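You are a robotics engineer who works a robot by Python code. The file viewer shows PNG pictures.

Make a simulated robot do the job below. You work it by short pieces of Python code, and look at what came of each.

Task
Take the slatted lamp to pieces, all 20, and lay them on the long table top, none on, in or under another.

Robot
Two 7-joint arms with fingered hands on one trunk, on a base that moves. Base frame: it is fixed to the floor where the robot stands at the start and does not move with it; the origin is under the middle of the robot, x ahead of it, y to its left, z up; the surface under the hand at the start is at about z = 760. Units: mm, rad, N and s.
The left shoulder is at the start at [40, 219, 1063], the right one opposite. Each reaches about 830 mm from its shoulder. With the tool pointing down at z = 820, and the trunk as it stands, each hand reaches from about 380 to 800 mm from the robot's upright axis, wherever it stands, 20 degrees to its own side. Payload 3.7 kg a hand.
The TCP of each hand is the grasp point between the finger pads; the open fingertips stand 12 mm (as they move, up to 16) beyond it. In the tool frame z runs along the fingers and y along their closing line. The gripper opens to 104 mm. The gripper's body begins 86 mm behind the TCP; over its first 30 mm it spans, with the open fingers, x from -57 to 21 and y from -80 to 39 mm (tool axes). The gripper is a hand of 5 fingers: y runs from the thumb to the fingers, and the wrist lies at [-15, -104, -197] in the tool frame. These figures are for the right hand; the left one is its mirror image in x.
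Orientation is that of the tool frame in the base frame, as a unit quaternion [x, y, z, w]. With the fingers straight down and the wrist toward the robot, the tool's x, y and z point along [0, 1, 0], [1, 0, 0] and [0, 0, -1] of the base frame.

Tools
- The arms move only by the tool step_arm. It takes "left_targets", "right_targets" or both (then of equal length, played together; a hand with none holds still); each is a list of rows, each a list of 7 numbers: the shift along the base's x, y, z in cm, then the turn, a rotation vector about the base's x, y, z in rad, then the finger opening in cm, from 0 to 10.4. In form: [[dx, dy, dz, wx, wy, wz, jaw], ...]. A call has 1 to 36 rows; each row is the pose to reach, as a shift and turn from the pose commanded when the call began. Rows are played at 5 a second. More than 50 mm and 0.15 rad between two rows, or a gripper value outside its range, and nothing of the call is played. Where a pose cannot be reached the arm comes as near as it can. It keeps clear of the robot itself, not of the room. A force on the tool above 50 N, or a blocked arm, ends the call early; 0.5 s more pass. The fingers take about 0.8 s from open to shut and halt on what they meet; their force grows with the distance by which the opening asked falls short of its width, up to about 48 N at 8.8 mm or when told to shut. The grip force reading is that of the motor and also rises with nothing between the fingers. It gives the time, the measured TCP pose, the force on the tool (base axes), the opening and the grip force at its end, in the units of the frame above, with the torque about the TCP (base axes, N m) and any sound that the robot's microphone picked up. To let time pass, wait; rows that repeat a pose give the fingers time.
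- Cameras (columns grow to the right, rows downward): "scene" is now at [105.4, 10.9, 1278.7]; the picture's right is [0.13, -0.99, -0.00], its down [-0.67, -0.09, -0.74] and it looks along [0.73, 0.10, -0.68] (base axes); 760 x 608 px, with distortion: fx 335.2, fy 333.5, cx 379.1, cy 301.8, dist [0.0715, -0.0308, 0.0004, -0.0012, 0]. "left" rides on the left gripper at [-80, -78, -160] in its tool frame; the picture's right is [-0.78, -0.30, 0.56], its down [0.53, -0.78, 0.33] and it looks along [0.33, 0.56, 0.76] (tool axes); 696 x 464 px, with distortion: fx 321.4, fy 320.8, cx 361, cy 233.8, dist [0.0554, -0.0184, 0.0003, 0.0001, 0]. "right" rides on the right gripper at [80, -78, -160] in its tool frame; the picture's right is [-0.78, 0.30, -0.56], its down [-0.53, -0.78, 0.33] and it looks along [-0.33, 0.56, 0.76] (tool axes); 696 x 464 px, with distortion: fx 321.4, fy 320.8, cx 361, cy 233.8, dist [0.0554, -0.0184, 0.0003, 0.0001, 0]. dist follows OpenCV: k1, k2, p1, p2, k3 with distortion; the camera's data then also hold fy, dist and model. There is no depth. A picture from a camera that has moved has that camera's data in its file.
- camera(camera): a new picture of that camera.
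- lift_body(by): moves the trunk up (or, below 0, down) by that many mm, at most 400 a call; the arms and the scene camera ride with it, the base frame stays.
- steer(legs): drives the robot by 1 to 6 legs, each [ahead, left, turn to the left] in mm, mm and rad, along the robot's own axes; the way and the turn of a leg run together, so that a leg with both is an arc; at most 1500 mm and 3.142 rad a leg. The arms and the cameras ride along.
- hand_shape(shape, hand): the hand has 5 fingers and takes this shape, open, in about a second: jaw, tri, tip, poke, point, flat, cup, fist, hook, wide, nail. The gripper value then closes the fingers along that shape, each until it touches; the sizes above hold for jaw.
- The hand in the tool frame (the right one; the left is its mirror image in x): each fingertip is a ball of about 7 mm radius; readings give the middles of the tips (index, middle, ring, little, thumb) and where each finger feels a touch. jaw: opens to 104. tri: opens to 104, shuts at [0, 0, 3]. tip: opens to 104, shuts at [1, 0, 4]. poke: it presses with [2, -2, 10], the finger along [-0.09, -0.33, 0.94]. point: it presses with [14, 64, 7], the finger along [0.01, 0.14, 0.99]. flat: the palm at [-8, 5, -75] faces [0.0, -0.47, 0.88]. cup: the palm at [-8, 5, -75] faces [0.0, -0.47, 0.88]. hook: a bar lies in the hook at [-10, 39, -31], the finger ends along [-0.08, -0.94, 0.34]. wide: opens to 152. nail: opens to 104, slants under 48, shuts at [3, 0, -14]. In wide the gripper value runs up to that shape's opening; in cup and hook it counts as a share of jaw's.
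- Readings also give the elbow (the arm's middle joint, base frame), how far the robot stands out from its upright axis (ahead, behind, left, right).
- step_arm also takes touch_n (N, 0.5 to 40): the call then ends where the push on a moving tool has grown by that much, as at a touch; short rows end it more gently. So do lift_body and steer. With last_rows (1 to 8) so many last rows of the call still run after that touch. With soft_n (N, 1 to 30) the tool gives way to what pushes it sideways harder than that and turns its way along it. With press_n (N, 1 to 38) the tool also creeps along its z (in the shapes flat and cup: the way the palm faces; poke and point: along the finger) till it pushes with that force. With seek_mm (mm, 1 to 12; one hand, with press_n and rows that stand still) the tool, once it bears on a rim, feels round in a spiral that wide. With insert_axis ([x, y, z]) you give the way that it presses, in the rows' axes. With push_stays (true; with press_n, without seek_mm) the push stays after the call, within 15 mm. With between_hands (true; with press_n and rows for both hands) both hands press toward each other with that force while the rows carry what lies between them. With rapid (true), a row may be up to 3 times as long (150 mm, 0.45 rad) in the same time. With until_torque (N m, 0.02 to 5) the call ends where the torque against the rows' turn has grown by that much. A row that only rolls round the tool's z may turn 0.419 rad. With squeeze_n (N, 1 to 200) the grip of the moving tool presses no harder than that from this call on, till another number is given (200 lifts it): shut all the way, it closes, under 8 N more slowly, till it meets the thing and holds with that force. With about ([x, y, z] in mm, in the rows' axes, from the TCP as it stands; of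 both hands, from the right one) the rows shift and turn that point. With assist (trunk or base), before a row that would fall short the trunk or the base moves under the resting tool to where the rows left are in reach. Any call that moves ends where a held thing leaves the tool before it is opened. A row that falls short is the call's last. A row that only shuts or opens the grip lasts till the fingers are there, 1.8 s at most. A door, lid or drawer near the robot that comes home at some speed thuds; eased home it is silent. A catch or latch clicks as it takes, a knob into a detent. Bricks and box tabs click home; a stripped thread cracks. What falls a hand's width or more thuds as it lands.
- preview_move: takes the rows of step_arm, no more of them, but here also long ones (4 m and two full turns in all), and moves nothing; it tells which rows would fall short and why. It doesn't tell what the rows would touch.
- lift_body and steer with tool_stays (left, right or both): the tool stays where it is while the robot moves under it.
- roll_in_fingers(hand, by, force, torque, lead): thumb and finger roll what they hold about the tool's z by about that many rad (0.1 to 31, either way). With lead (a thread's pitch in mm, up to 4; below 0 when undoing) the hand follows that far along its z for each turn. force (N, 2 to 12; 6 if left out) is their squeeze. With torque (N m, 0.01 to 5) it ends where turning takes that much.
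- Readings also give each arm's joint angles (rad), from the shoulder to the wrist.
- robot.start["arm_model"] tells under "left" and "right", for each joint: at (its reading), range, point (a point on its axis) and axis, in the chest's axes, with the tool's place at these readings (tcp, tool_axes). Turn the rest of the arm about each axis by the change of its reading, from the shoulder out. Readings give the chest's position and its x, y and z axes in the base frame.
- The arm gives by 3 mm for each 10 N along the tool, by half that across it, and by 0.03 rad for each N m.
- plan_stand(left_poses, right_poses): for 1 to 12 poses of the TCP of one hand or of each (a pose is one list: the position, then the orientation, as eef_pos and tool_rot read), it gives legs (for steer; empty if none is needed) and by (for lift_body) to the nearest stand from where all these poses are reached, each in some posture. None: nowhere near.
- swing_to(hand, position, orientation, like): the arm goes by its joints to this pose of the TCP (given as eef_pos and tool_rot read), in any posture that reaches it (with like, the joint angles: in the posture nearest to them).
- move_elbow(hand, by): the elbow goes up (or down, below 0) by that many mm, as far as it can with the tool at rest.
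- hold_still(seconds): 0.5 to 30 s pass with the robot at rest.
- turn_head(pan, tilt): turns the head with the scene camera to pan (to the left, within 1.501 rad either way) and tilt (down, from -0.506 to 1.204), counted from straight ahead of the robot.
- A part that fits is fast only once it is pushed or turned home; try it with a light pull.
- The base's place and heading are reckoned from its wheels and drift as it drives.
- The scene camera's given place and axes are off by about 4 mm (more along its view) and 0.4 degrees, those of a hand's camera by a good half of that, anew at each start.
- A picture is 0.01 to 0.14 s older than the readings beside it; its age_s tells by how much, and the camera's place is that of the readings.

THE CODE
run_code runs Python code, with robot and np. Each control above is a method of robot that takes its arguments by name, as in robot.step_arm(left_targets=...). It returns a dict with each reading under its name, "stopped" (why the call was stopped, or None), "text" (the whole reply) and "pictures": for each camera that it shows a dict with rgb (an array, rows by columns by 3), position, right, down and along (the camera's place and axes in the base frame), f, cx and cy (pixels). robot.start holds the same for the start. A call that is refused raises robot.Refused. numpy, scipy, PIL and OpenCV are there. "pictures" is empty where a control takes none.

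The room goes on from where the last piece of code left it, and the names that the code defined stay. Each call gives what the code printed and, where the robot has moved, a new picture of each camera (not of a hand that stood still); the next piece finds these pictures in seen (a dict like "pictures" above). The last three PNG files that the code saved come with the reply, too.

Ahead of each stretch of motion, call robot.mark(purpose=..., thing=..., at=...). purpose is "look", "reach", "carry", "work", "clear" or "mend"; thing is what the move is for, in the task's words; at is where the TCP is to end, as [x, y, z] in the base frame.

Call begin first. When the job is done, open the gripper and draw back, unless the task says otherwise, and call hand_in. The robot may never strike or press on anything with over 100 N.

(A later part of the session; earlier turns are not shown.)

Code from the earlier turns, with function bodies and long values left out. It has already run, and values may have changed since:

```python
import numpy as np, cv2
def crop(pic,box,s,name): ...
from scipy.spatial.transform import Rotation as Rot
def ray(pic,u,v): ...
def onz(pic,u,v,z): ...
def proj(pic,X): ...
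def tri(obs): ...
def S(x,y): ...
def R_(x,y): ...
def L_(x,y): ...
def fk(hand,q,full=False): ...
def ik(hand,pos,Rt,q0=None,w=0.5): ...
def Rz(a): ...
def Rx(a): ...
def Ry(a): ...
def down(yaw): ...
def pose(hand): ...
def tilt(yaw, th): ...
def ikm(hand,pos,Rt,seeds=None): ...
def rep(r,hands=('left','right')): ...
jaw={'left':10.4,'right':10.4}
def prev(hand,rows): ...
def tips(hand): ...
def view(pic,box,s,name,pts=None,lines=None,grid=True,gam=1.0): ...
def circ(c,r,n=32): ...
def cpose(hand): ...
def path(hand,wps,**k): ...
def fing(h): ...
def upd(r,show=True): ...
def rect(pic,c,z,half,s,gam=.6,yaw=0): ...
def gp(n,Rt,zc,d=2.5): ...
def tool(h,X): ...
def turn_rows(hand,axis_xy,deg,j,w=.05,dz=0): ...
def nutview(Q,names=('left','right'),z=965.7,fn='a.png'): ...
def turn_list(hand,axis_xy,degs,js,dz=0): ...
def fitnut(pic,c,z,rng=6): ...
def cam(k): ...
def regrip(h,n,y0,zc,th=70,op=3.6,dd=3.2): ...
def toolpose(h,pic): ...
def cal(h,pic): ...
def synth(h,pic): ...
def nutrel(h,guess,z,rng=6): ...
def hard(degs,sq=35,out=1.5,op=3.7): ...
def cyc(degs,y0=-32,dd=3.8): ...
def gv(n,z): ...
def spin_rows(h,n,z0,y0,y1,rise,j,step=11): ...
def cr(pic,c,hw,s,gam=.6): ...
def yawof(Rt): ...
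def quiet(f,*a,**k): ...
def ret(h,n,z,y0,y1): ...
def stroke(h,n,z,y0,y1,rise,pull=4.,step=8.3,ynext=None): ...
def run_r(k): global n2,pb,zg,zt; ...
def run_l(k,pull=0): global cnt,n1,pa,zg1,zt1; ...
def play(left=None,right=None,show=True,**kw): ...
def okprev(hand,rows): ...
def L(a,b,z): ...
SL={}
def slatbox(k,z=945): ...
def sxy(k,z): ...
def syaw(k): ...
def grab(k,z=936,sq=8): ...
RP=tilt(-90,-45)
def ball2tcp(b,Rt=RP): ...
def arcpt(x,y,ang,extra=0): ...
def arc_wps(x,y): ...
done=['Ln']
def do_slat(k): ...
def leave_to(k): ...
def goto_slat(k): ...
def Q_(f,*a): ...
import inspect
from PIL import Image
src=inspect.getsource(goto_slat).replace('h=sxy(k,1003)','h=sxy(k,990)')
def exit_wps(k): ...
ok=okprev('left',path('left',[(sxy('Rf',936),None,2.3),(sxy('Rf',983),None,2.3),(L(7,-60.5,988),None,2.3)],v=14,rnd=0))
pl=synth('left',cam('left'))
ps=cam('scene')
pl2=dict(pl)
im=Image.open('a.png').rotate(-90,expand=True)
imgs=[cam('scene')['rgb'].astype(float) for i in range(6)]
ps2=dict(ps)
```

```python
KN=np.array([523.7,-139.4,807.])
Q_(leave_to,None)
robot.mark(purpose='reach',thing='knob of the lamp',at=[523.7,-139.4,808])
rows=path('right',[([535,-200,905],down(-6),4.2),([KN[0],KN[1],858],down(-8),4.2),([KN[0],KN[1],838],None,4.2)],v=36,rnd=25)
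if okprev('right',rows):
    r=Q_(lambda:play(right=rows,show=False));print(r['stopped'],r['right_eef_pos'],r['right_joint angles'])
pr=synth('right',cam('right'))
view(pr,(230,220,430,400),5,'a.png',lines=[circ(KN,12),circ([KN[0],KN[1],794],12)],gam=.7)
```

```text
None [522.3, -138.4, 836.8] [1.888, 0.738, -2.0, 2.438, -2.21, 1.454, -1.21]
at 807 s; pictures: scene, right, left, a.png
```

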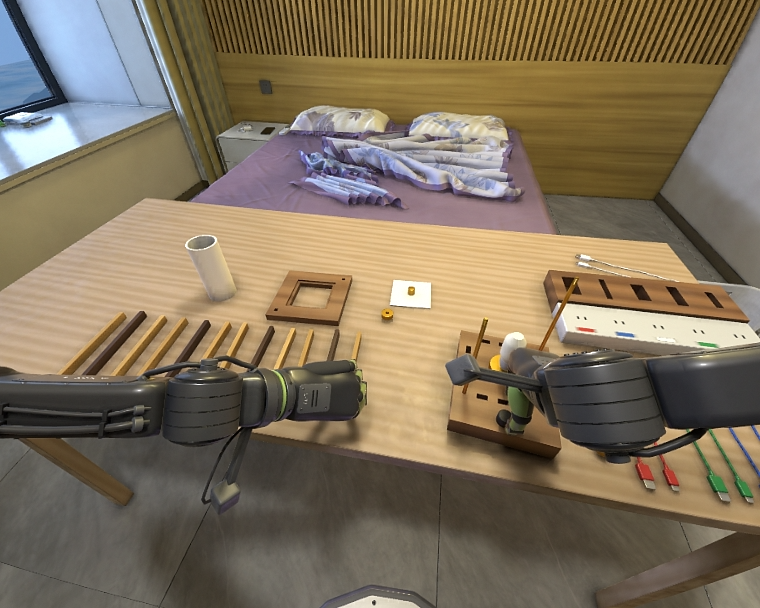

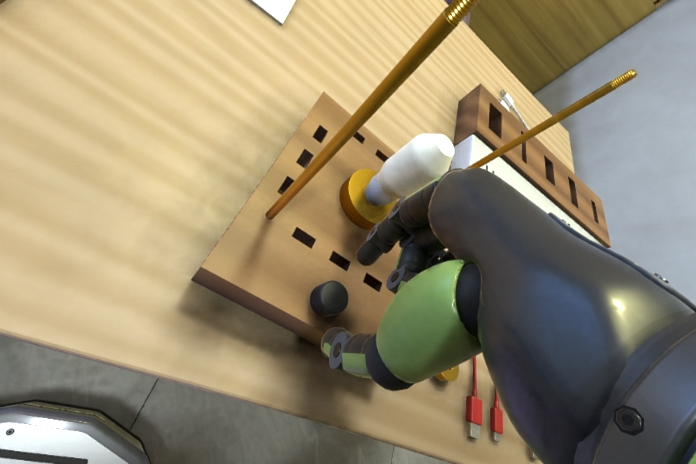

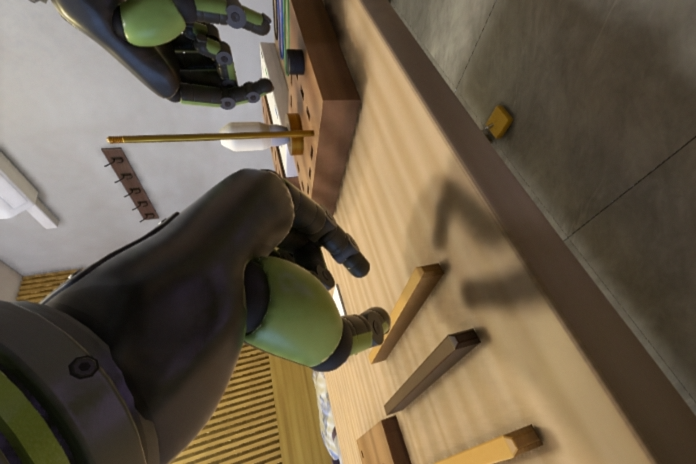

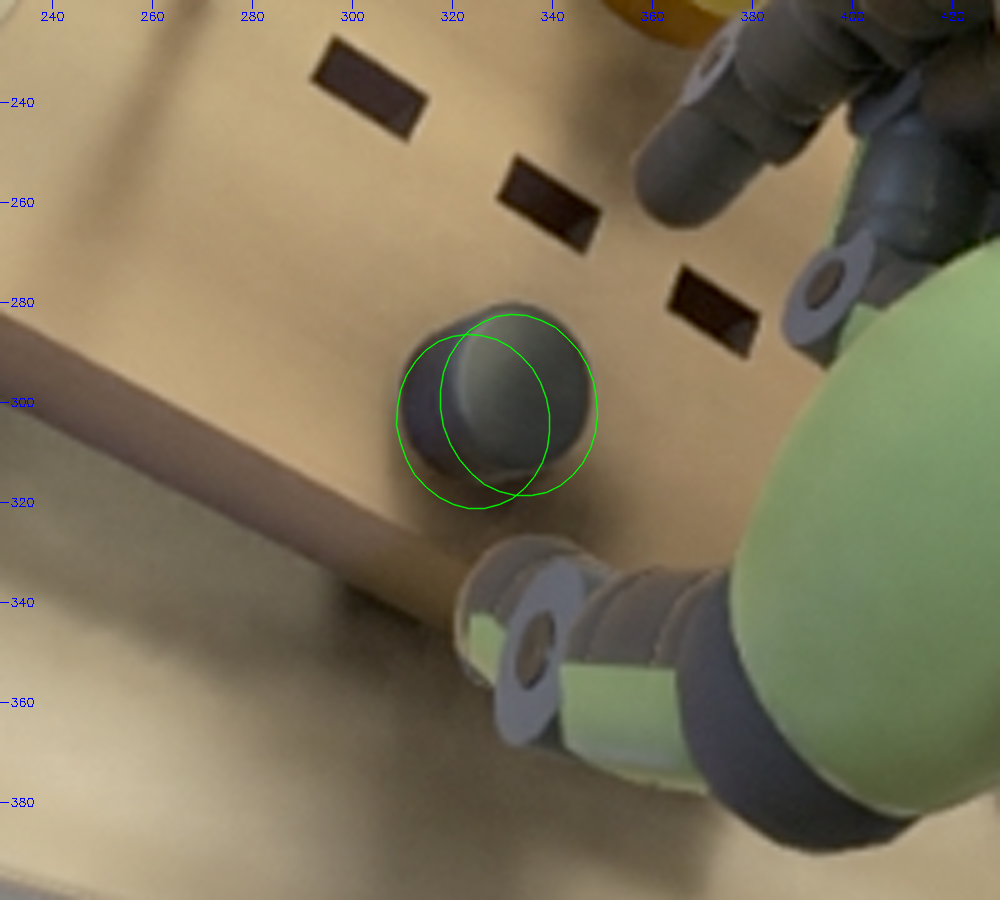

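```python
pl=synth('left',cam('left'));ps=cam('scene')
c=onz(pr,333.8,297.2,807);print(c)
view(pl,(240,10,330,110),8,'b.png',lines=[circ(c,11),circ([c[0],c[1],794],11)],pts=tips('right') if callable(tips) and len(inspect.signature(tips).parameters)==1 else None,gam=.6)
g=np.array([c[0]-.3,c[1],806.5])
rows=path('right',[(g,down(-8),3.6)],v=9)
r=Q_(lambda:play(right=rows,touch_n=4,show=False));print(r['stopped'],r['right_eef_pos'],r['right_contact_force']);fing('right')
pr=synth('right',cam('right'));c2=None
view(pr,(270,230,400,350),7,'a.png',lines=[circ(c,11),circ([c[0],c[1],794],11)],gam=.7)
```

```text
[ 525.59 -138.98  807.  ]

stopped in row 6 (right hand): the force on the tool changed by as much as was asked; the commanded pose now lies on the row's line, as far along as the tool got [525.1, -137.1, 808.0] [0.4, 0.9, 1.5]
    right F [0.4, 0.9, 1.5] T [-0.01, 0.0, -0.05] [[0.7, 24.9, 4.1], [-8.5, -3.8, -47.1], [0.0, -26.3, 3.1]] [[3.0, 26.7, 12.3], None, None, None, None]
at 809 s; pictures: scene, right, b.png, a.png
```

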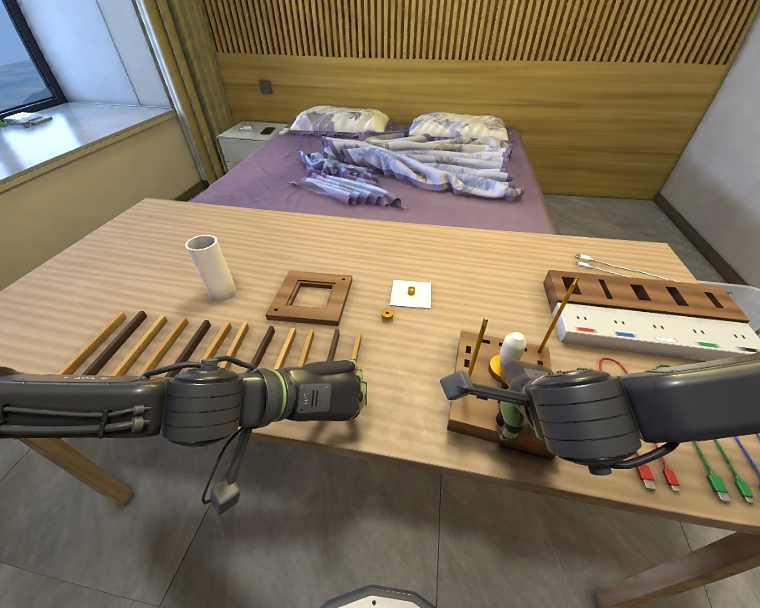

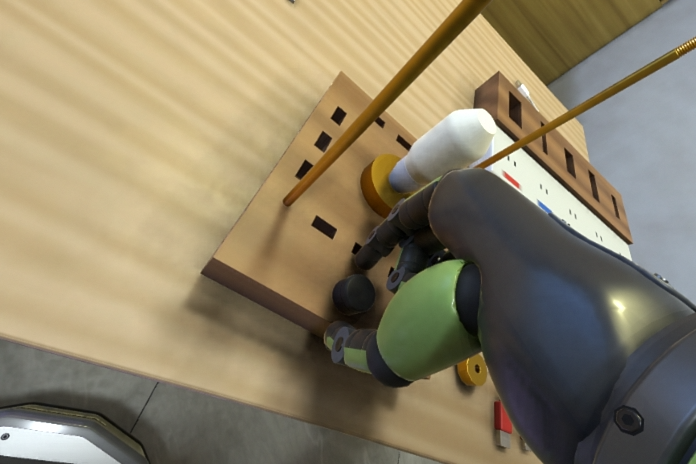

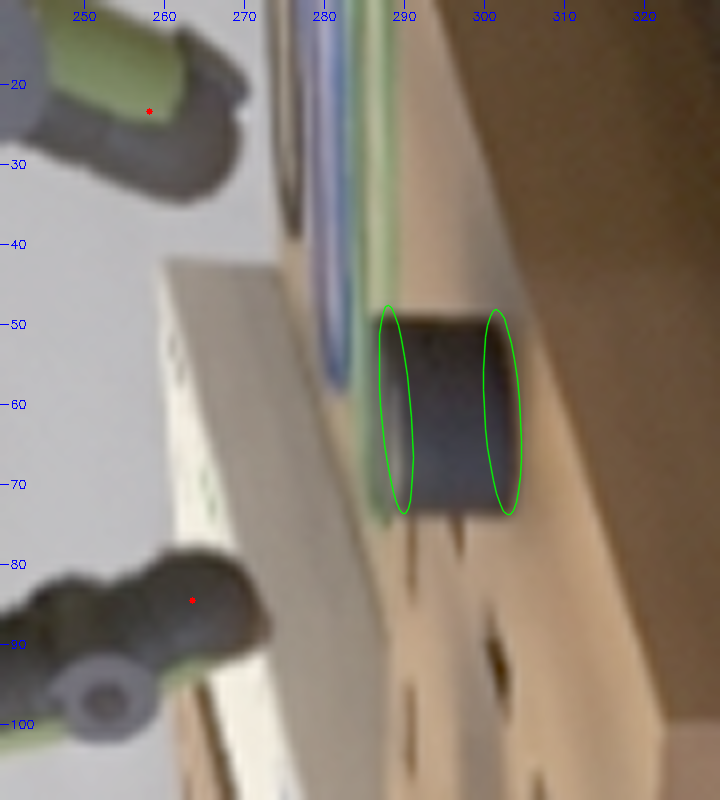

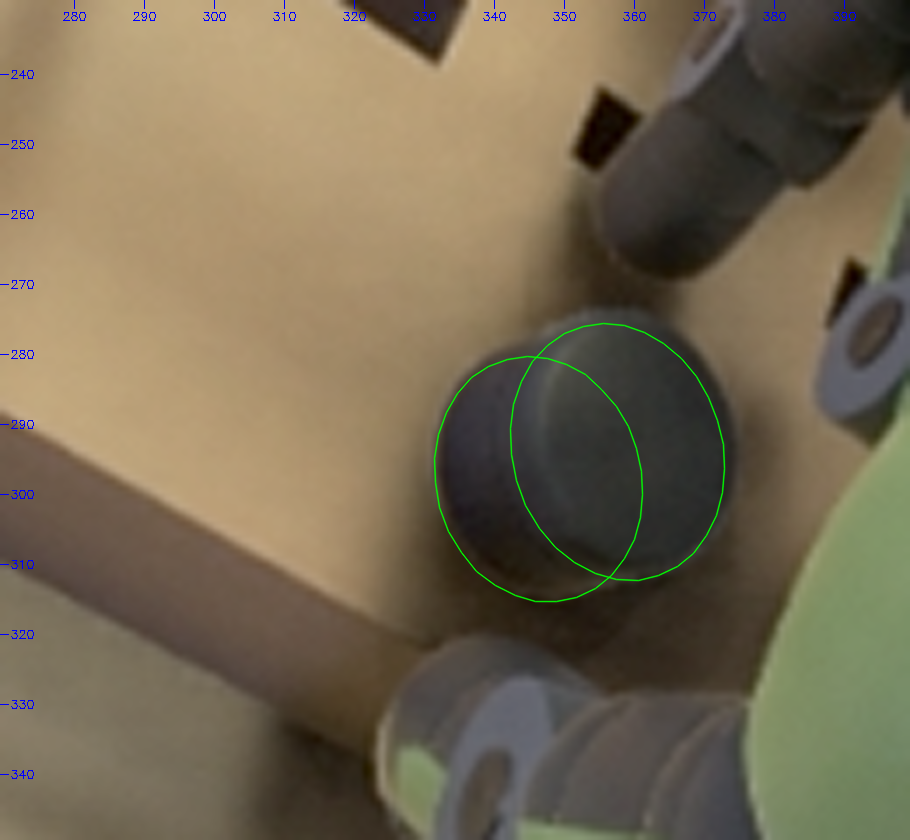

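```python
c=onz(pr,360.3,291.8,809.7);print(c,cpose('right')[0])
p=pose('right')[0];e=np.array([c[0]-p[0],c[1]-p[1],1.2])*.1
r=Q_(lambda:play(right=[[*e,0,0,0,2.9],[*e,0,0,0,0],[*e,0,0,0,0]],squeeze_n=12,show=False));print(r['right_eef_pos'],r['right_finger_gap'],r['right_finger_force']);fing('right')
t=r.get('right_touch')
if t and t[0] and t[4]:
    robot.mark(purpose='work',thing='knob of the lamp',at=[c[0],c[1],830])
    r=Q_(lambda:play(right=[[0,0,.1*i,0,0,0,0] for i in (1,2,3,4,6,8,10,13,16,20)],touch_n=3,show=False));print(r['text'][:900]);fing('right')
pl=synth('left',cam('left'));view(pl,(220,0,380,140),6,'b.png',gam=.6)
```

```text
[ 526.09 -138.65  809.7 ] [ 525.1 -137.1  808. ]

[525.1, -140.7, 809.7] 22.7 12.3
    right F [-2.2, -0.2, -0.2] T [-0.02, 0.02, 0.01] [[0.4, 13.5, 2.7], [-8.5, -4.3, -57.2], [-0.6, -16.5, 2.1]] [[1.2, 9.9, 3.0], None, None, None, [1.0, -11.8, 1.6]]

t: 811.5
left_eef_pos: [540.7, 106.7, 808.7]
left_tool_rot: [0.924, -0.001, 0.382, 0.0]
left_contact_force: [0.4, -0.3, 0.3]
left_wrist_torque: [-0.01, 0.0, 0.02]
left_finger_gap: 23.1
left_finger_force: 0.0
left_shape: tip
left_fingertips: [[-0.6, 16.5, 4.1], [9.4, -3.7, -46.9], [24.9, -8.8, -54.7], [35.6, -8.0, -62.4], [0.4, -18.8, 2.7]]
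left_joint angles: [1.29, 1.08, -1.695, 2.433, 0.445, -0.698, -0.058]
left_elbow: [338.3, 489.0, 1005.0]
right_eef_pos: [526.4, -139.0, 810.0]
right_tool_rot: [0.754, 0.656, -0.002, 0.001]
right_contact_force: [-3.4, -0.7, -1.3]
right_wrist_torque: [0.0, 0.0, 0.0]
right_finger_gap: 22.3
right_finger_force: 12.1
right_shape: tip
right_fingertips: [[0.4, 13.5, 2.7], [-9.3, -3.0, -59.4], [-24.9, -3.5, -66.1], [-36.8, -5.1, -70.9], [0.4, -17.8, 3.4]]
right_touch: [[2.9, 9.7, 3.1], -, -, -, [0.7, -12.0, 3.3]]
right_joint angles: [1.817, 0.728, -2.042, 2.414
    right F [-3.4, -0.7, -1.3] T [0.0, 0.0, 0.0] [[0.4, 13.5, 2.7], [-9.3, -3.0, -59.4], [0.4, -17.8, 3.4]] [[2.9, 9.7, 3.1], None, None, None, [0.7, -12.0, 3.3]]
at 812 s; pictures: scene, right, b.png
```

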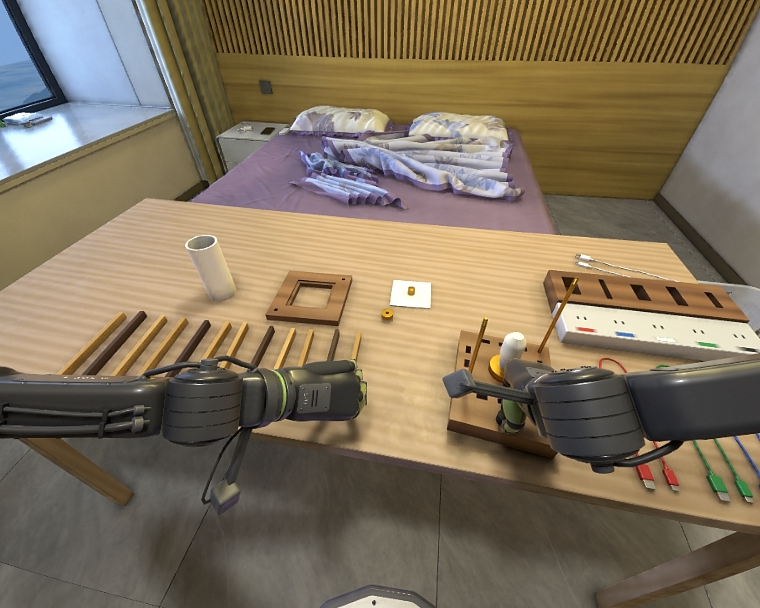

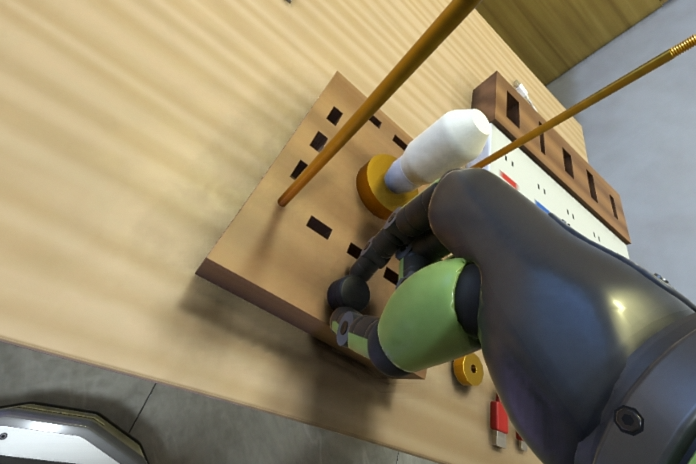

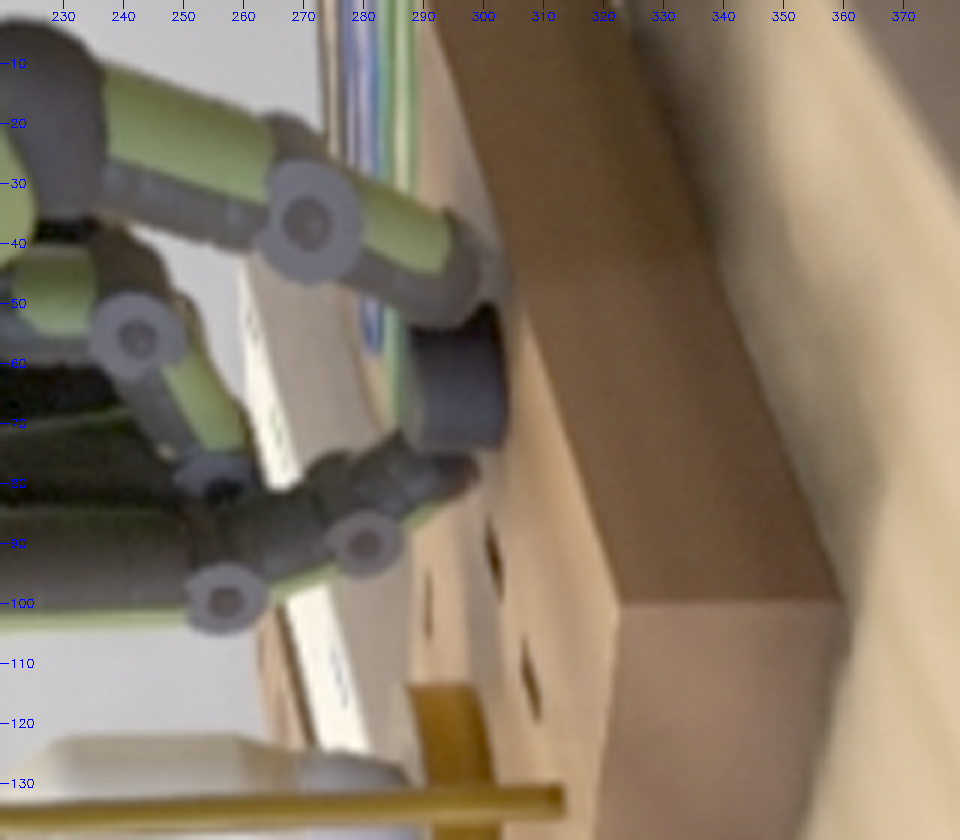

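```python
Rx=lambda d:Rot.from_euler('x',d,degrees=True).as_matrix()
RH=down(-55)@Rx(-38)
print(RH[:,2])
tp=L(-97,62,795.7+7.5)-RH@np.array([0,-8,3.]);print(tp,ikm('left',tp,RH))
robot.mark(purpose='reach',thing='base of the lamp',at=list(tp))
rows=path('left',[([530,40,850],None if False else (Rot.from_matrix(RP)*Rot.from_rotvec(.5*(Rot.from_matrix(RP).inv()*Rot.from_matrix(RH)).as_rotvec())).as_matrix(),1.0),(tp+[-14,22,26],RH,0),(tp+[0,0,8],RH,0)],v=30,rnd=20)
if okprev('left',rows):
    r=Q_(lambda:play(left=rows,squeeze_n=20,show=False));print(r['stopped'],r['left_eef_pos'],r['left_joint angles']);fing('left')
    if not r['stopped']:
        robot.mark(purpose='work',thing='base of the lamp',at=list(tp))
        r=Q_(lambda:play(left=[[0,0,-.2*i,0,0,0,0] for i in range(1,10)],touch_n=10,show=False));print(r['stopped'],r['left_eef_pos']);fing('left');fing('right')
```

```text
[ 0.35 -0.5  -0.79]
[531.69 -79.95 810.49] (array([ 0.64,  0.55, -1.17,  2.18,  0.18, -0.66,  0.65]), np.float64(0.010457078243111642), np.float64(0.33273340104763127))

None [532.8, -79.9, 817.8] [0.768, 0.588, -1.278, 2.197, 0.126, -0.658, 0.812]
    left F [-0.1, 0.1, -0.1] T [0.02, 0.0, 0.0] [[-1.1, 4.3, 4.4], [7.7, -3.6, -50.7], [0.5, -3.4, 1.8]] None

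stopped in row 9 (left hand): the force on the tool changed by as much as was asked; the commanded pose now lies on the row's line, as far along as the tool got [533.0, -80.0, 807.4]
    left F [-1.5, 0.9, 1.6] T [-0.02, 0.04, 0.02] [[-1.4, 6.4, 3.4], [7.4, -2.1, -57.8], [1.9, -2.4, 1.4]] None
    right F [-1.8, 0.6, 1.2] T [0.01, 0.02, 0.0] [[0.4, 13.5, 2.7], [-9.3, -3.0, -59.4], [0.4, -17.8, 3.4]] [[1.7, 10.1, 3.6], None, None, None, [0.8, -11.7, 3.2]]
at 817 s; pictures: scene, left
```

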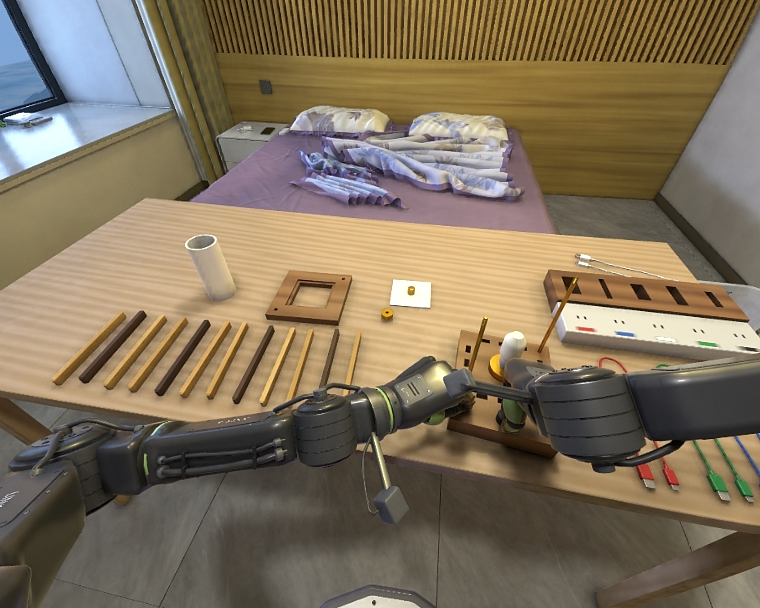

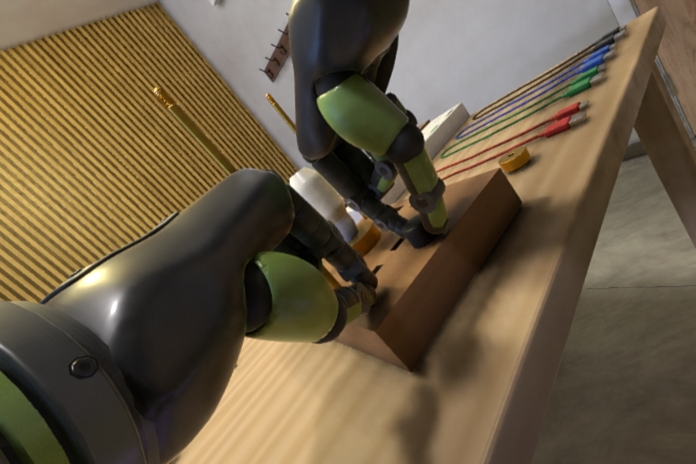

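```python
r=Q_(lambda:play(left=[[0,0,-.15,0,0,0,0],[0,0,-.3,0,0,0,0],[0,0,-.38,0,0,0,0]],show=False));print(r['stopped'],r['left_eef_pos']);fing('left');fing('right')
if r['left_contact_force'][2]>5:
    robot.mark(purpose='work',thing='knob of the lamp',at=[526,-139,830])
    r=Q_(lambda:play(right=[[0,0,.1*i,0,0,0,0] for i in (1,2,3,4,5,6,7,8,10,12,14,17,20)],touch_n=12,squeeze_n=16,show=False));print(r['stopped'],r['right_eef_pos'],r['right_finger_gap'],r['text'][-400:]);fing('right');fing('left')
pl=synth('left',cam('left'));view(pl,(340,150,540,380),5,'b.png',gam=.55)
```

```text
None [533.2, -79.1, 806.7]
    left F [-2.0, 1.9, 7.2] T [-0.01, -0.01, 0.02] [[-1.4, 6.4, 3.4], [7.4, -2.1, -57.8], [3.0, -1.1, 0.8]] None
    right F [-0.5, -0.3, -0.2] T [0.02, -0.01, -0.02] [[0.4, 13.5, 2.7], [-9.3, -3.0, -59.4], [0.4, -17.8, 3.4]] [[2.3, 9.5, 2.4], None, None, None, [0.7, -12.0, 3.6]]

None [525.7, -140.8, 830.6] 18.6 1.218]
right_elbow: [419.6, -416.4, 1117.6]
right joints allow a turn about the tool's z of: [4.887, -1.047]
trunk travel left (down, up): [-292.0, 179.0]
robot x, y, heading: [142.0, 2.0, 0.006]
stands out: [429.0, 402.0, 449.0, 493.0]
chest position: [142.3, 0.2, 1054.2]
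chest axes: [[1.0, 0.0033, -0.0003], [-0.0033, 1.0, 0.0001], [0.0003, -0.0001, 1.0]]
head pan, tilt: [0.129, 0.744]
heard: pop
    right F [0.6, 0.1, -0.1] T [0.02, 0.01, 0.0] [[0.4, 13.5, 2.7], [-9.3, -3.0, -59.4], [-0.1, -16.9, 3.2]] [[2.2, 11.2, 2.9], None, None, None, [1.1, -10.4, 3.1]]
    left F [-1.1, 0.3, 5.7] T [-0.03, -0.03, 0.01] [[-1.4, 6.4, 3.4], [7.4, -2.1, -57.8], [3.3, -0.1, 1.0]] None
at 821 s; pictures: scene, right, b.png
```

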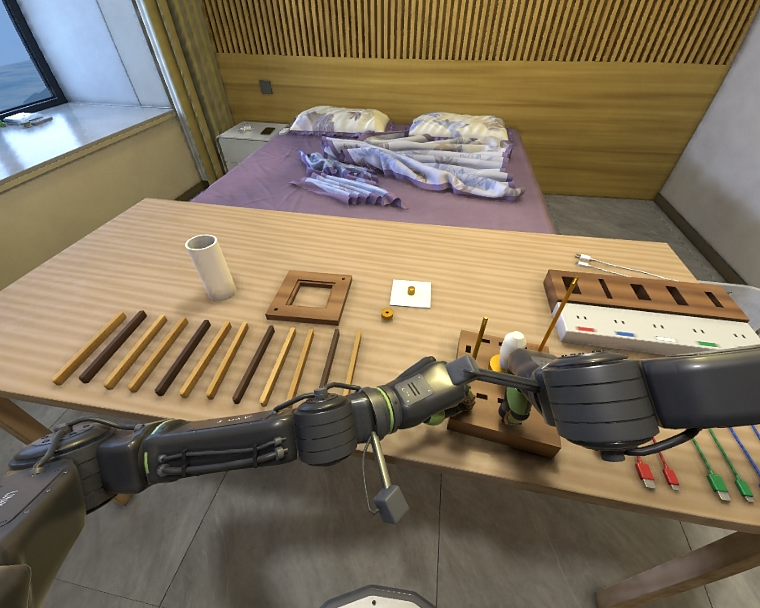

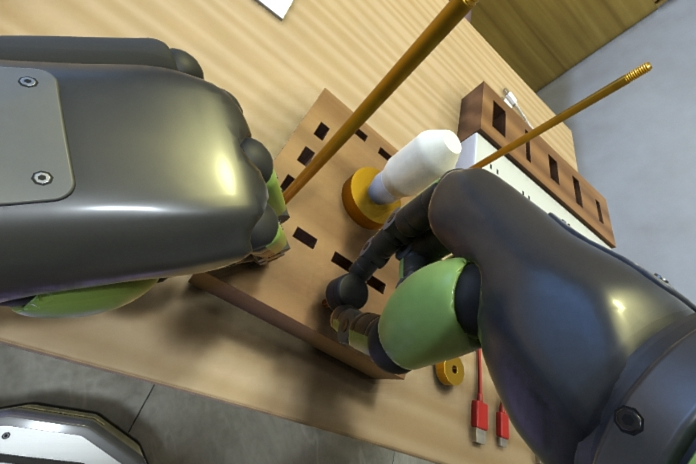

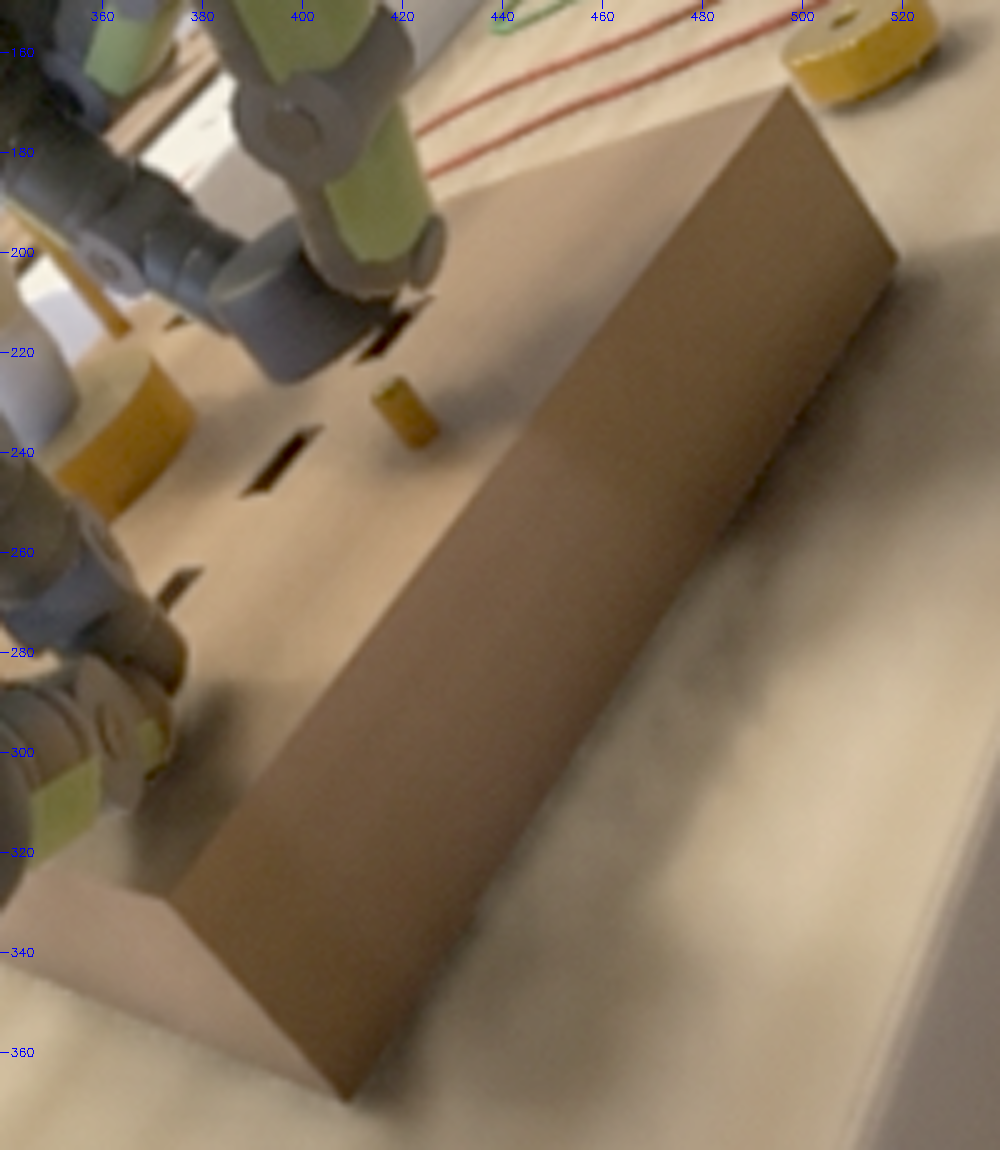

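```python
ps=cam('scene');pr=synth('right',cam('right'))
print([onz(ps,u,v,762).round() for u,v in ((600,362),(606,385),(620,412),(632,440),(640,462))])
kp=np.array([588,-279,774.])
robot.mark(purpose='carry',thing='knob of the lamp',at=list(kp))
rows=path('right',[([535,-185,842],None,0),([kp[0]-5,kp[1],838],None,0),(kp+[0,0,9],None,0)],v=30,rnd=22)
if okprev('right',rows):
    r=Q_(lambda:play(right=rows,squeeze_n=7,show=False));print(r['stopped'],r['right_eef_pos']);fing('right')
    t=r.get('right_touch')
    if not r['stopped'] and t and t[0] and t[4]:
        r=Q_(lambda:play(right=[[0,0,-.2*i,0,0,0,0] for i in range(1,8)],touch_n=2.5,show=False));print(r['stopped'],r['right_eef_pos']);fing('right')
```

```text
[array([ 684., -340.,  762.]), array([ 634., -333.,  762.]), array([ 583., -336.,  762.]), array([ 536., -336.,  762.]), array([ 504., -333.,  762.])]

None [587.5, -279.2, 782.7]
    right F [-0.1, 0.4, 0.3] T [0.0, 0.0, 0.04] [[-0.3, 14.8, 3.2], [-9.3, -3.0, -59.4], [-0.1, -16.9, 3.2]] [[1.5, 11.5, 4.4], None, None, None, [0.7, -10.8, 3.3]]

stopped in row 6 (right hand): the force on the tool changed by as much as was asked; the commanded pose now lies on the row's line, as far along as the tool got [587.3, -279.1, 773.6]
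    right F [0.5, -0.5, 1.7] T [-0.01, 0.01, -0.01] [[-0.3, 14.8, 3.2], [-9.3, -3.0, -59.4], [-0.3, -17.3, 3.1]] [[1.0, 10.8, 4.2], None, None, None, [0.5, -10.7, 3.6]]
at 825 s; pictures: scene, right
```

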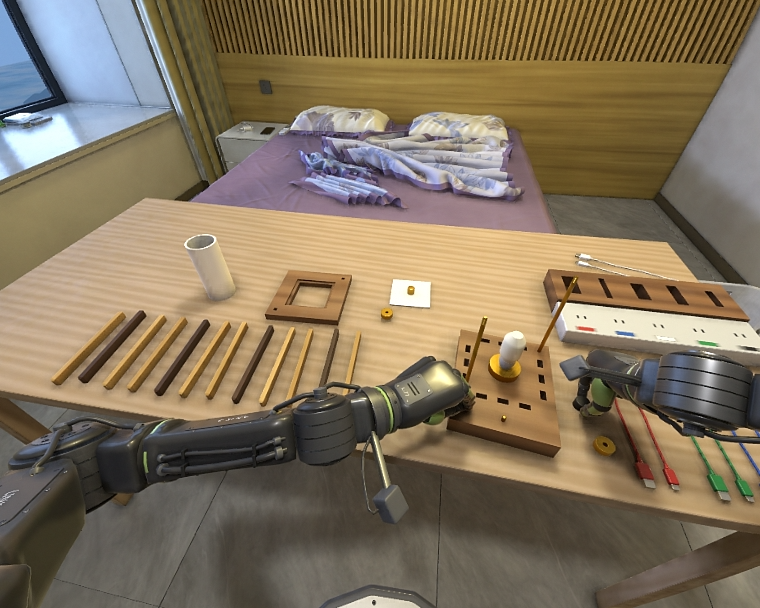

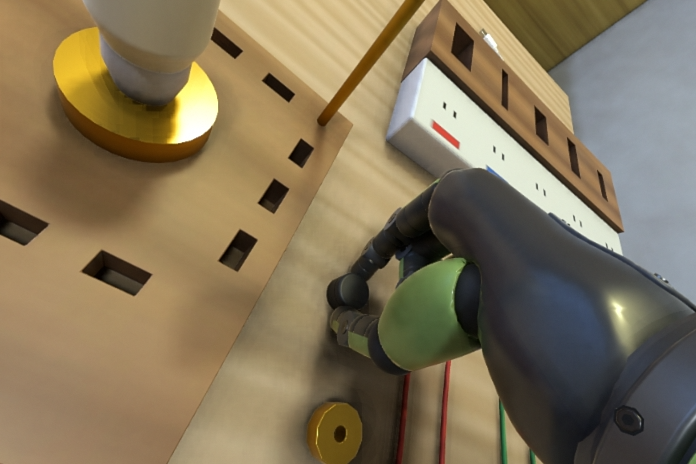

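```python
ps=cam('scene');pr=synth('right',cam('right'));pl=synth('left',cam('left'))
BC=np.array([617.,-151.5])
prof=[(7,810),(12,818),(12.5,830),(16,842),(16,876),(13,884),(8,890)]
def bl(c,prof=prof): return [circ([c[0],c[1],z],r) for r,z in prof]
view(pl,(270,150,400,270),8,'a.png',lines=bl(BC),gam=.6)
view(ps,(480,320,540,390),12,'b.png',lines=bl(BC),gam=1.2)
view(pr,(30,0,250,180),5,'c.png',lines=bl(BC)+[circ([*BC,809],25)],gam=.7)
for y in (-60,-45,-30,0,45,90,120,140,160):
    q,e,m=ikm('right',[*BC,868],down(y));print(y,q.round(2),round(e,1),round(m,2))
```

```text
-60 [ 2.03  0.39 -2.1   1.84 -1.68  1.62 -0.73] 0.0 0.38
-45 [ 1.99  0.49 -2.04  1.95 -1.84  1.58 -0.93] 0.0 0.43
-30 [ 1.93  0.6  -1.96  2.03 -1.99  1.52 -1.16] 0.0 0.48
0 [ 1.77  0.83 -1.77  2.11 -2.12  1.3  -1.75] 0.0 0.4
45 [ 1.75  0.96 -1.76  1.96 -1.65  0.86 -2.88] 0.1 0.12
90 [ 2.3   0.67 -2.57  2.11 -1.8   0.22 -3.  ] 97.2 0.0
120 [ 1.88  0.39 -2.57  0.99 -2.86 -1.5  -2.11] 95.3 0.0
140 [ 1.65  0.17 -2.57  0.38 -2.86 -2.01 -2.2 ] 104.6 0.0
160 [ 1.7   0.17 -2.57  0.49 -2.86 -2.01 -2.41] 128.0 0.0
at 825 s; pictures: a.png, b.png, c.png
```

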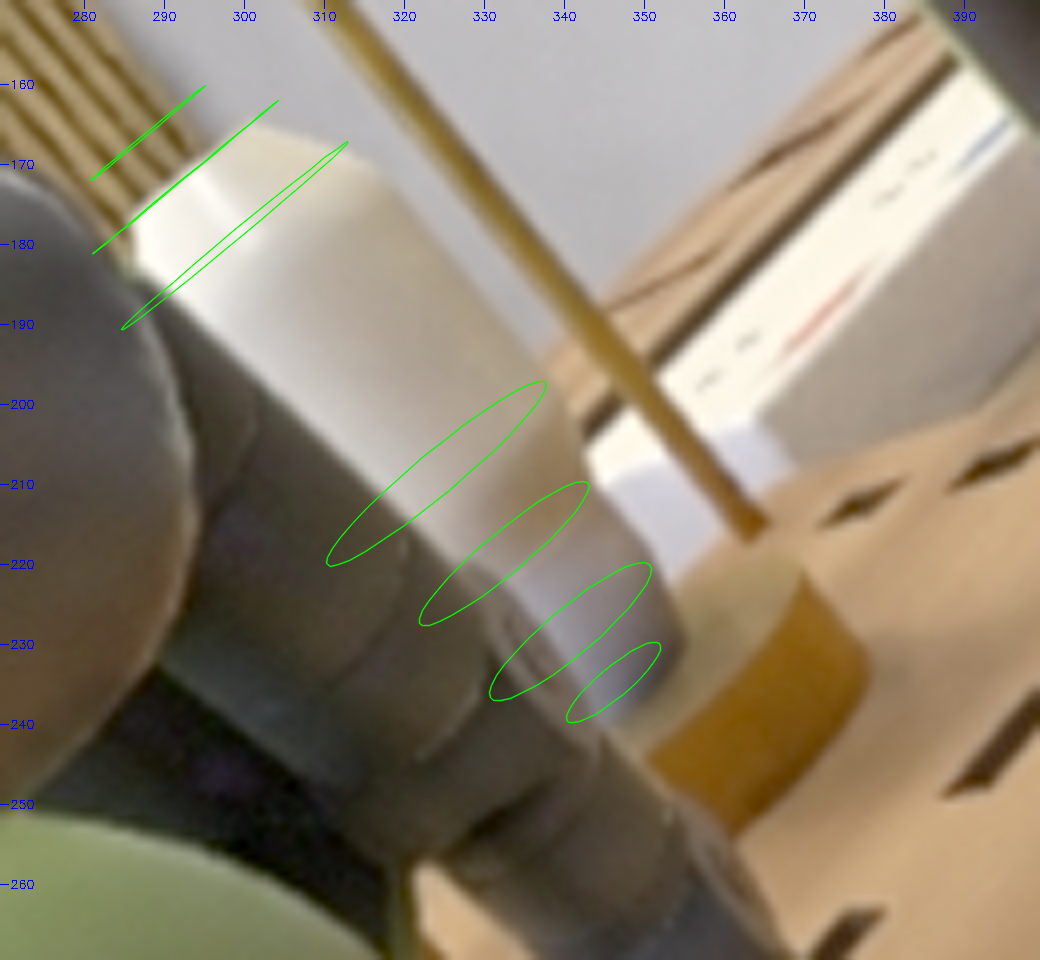

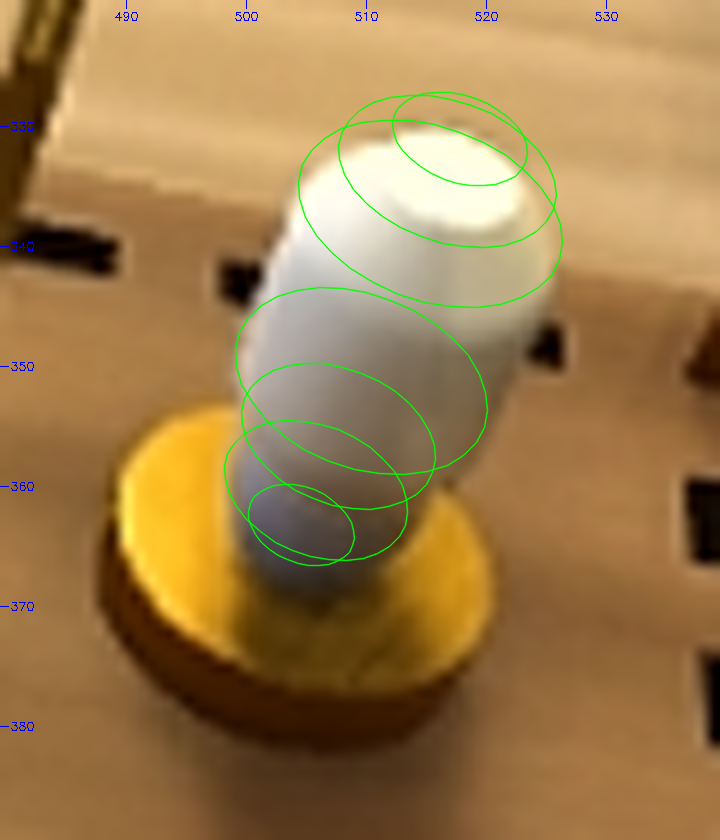

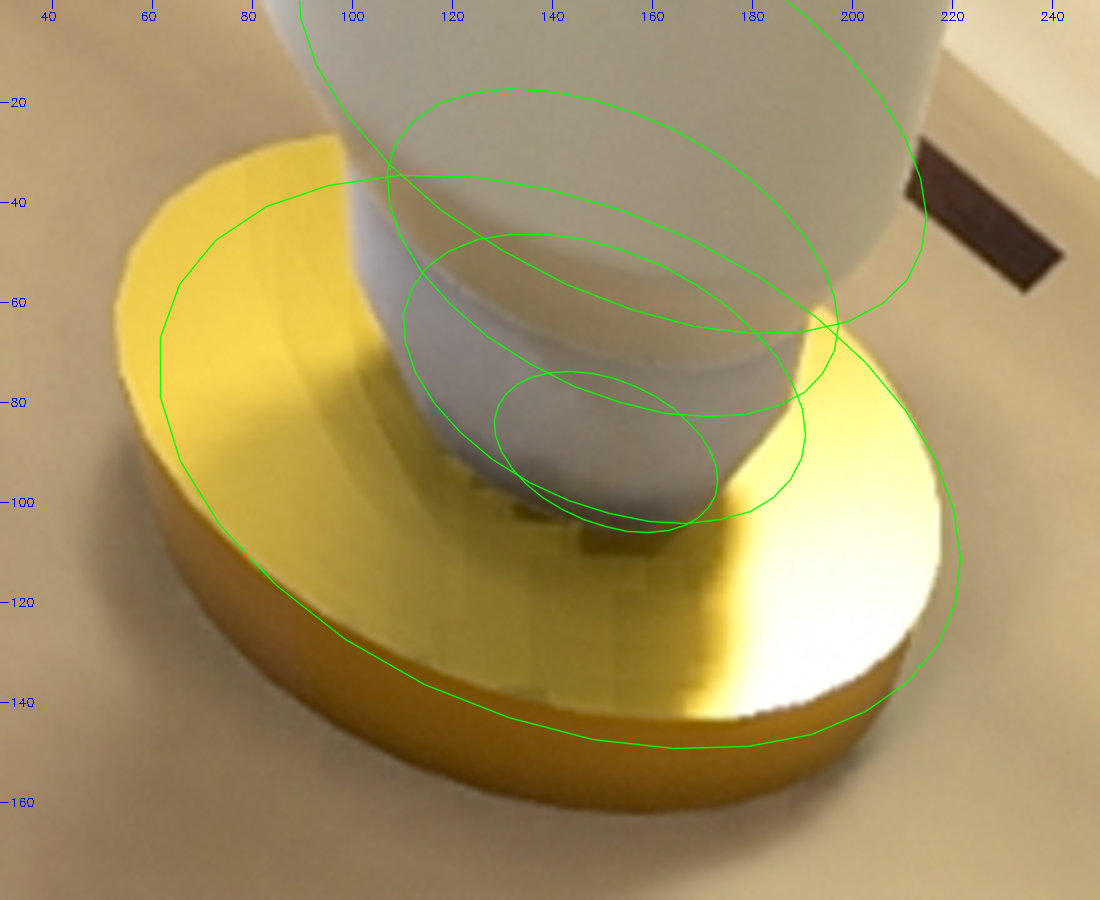

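```python
BC=np.array([619.,-149.7])
for y in (-75,-90,-105,-120,-135):
    q,e,m=ikm('right',[*BC,868],down(y));print(y,q.round(2),round(e,1),round(m,2))
robot.mark(purpose='clear',thing='knob of the lamp',at=[588,-279,900])
r=Q_(lambda:play(right=[[0,0,0,0,0,0,3.2],[0,0,.1,0,0,0,3.8],[0,0,1.2,0,0,0,4],[0,0,3.8,0,0,0,4.5],[0,0,7.2,0,0,0,5],[0,.2,10.4,0,0,0,5.5],[0,.5,12.4,0,0,0,6]],show=False));print(r['stopped'],r['right_eef_pos'])
robot.mark(purpose='reach',thing='bulb of the lamp',at=[*BC,868])
r=robot.hand_shape(shape='tri',hand='right');upd(r);jaw['right']=10.4;print(r['stopped'],r['right_fingertips'])
```

```text
-75 [ 2.04  0.3  -2.14  1.71 -1.51  1.66 -0.58] 0.0 0.34
-90 [ 2.03  0.23 -2.18  1.58 -1.36  1.71 -0.43] 0.0 0.3
-105 [ 2.02  0.19 -2.21  1.45 -1.21  1.76 -0.29] 0.0 0.25
-120 [ 1.99  0.16 -2.23  1.32 -1.07  1.8  -0.15] 0.1 0.2
-135 [ 1.95  0.16 -2.24  1.21 -0.95  1.84  0.02] 0.1 0.16

None [587.9, -274.6, 898.5]
t 828.6 stopped: None
  left [532.4, -78.9, 806.5] F [0.3, 0.3, 2.0] T [0.02, -0.01, 0.01] gap 0.0 gf 19.9 q [0.74, 0.593, -1.276, 2.178, 0.112, -0.623, 0.803]
  right [588.2, -274.5, 898.4] F [-0.7, -0.7, -0.3] T [0.0, 0.0, -0.02] gap 102.2 gf 0.0 q [2.079, 1.189, -1.998, 2.218, -2.007, 1.255, -1.895]
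None [[7.4, 57.6, 2.9], [-8.5, 55.1, 5.2], [-24.5, -7.6, -56.2], [-34.9, -7.8, -62.3], [0.2, -59.5, 1.1]]
at 829 s; pictures: scene, right
```

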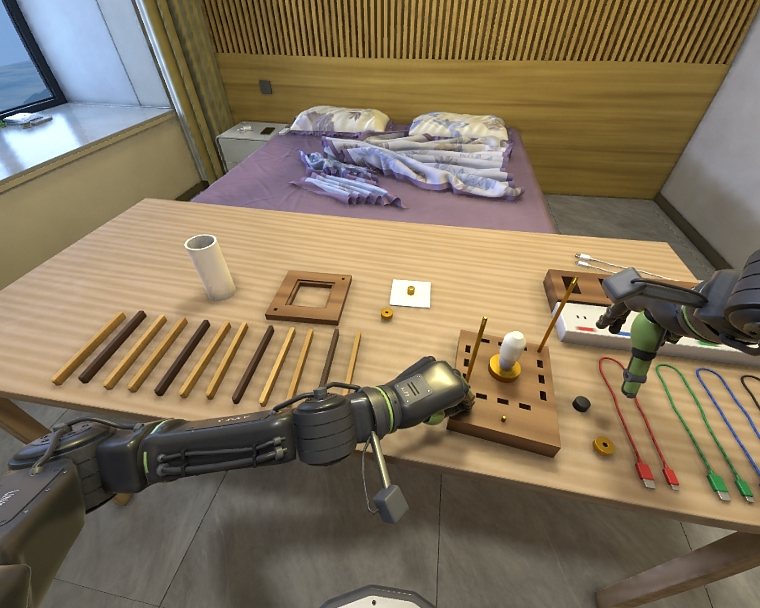

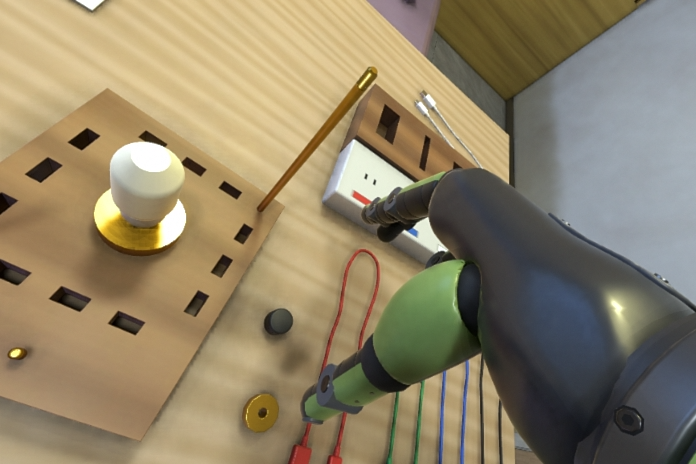

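```python
rows=path('right',[([590,-225,955],down(-45),6.5),([*BC,950],down(-110),5.6),([*BC,906],down(-120),5.4)],v=26,w=.14,rnd=25)
if okprev('right',rows):
    r=Q_(lambda:play(right=rows,show=False));print(r['stopped'],r['right_eef_pos'],r['right_joint angles'],r['right_elbow']);fing('right');fing('left')
pr=synth('right',cam('right'));pl=synth('left',cam('left'))
prof=[(16.5,840),(16.5,872),(9,884)]
view(pr,(230,220,430,400),5,'a.png',lines=bl(BC,prof)+[circ([*BC,809],25.5)],gam=1.0)
view(pl,(120,20,400,270),4,'b.png',lines=bl(BC,prof),gam=.6)
```

```text
None [620.1, -151.5, 907.6] [2.046, 0.185, -2.18, 1.312, -1.063, 1.895, -0.164] [468.7, -261.1, 1184.4]
    right F [0.7, -0.1, -0.3] T [-0.01, -0.02, -0.03] [[9.2, 34.0, 4.6], [-8.7, 34.9, 3.8], [-0.3, -35.1, 3.2]] None
    left F [-0.1, 0.2, 2.5] T [0.03, -0.02, -0.01] [[-1.8, 5.4, 3.2], [7.4, -2.1, -57.8], [4.6, -0.1, 0.6]] None
at 833 s; pictures: scene, right, a.png, b.png
```

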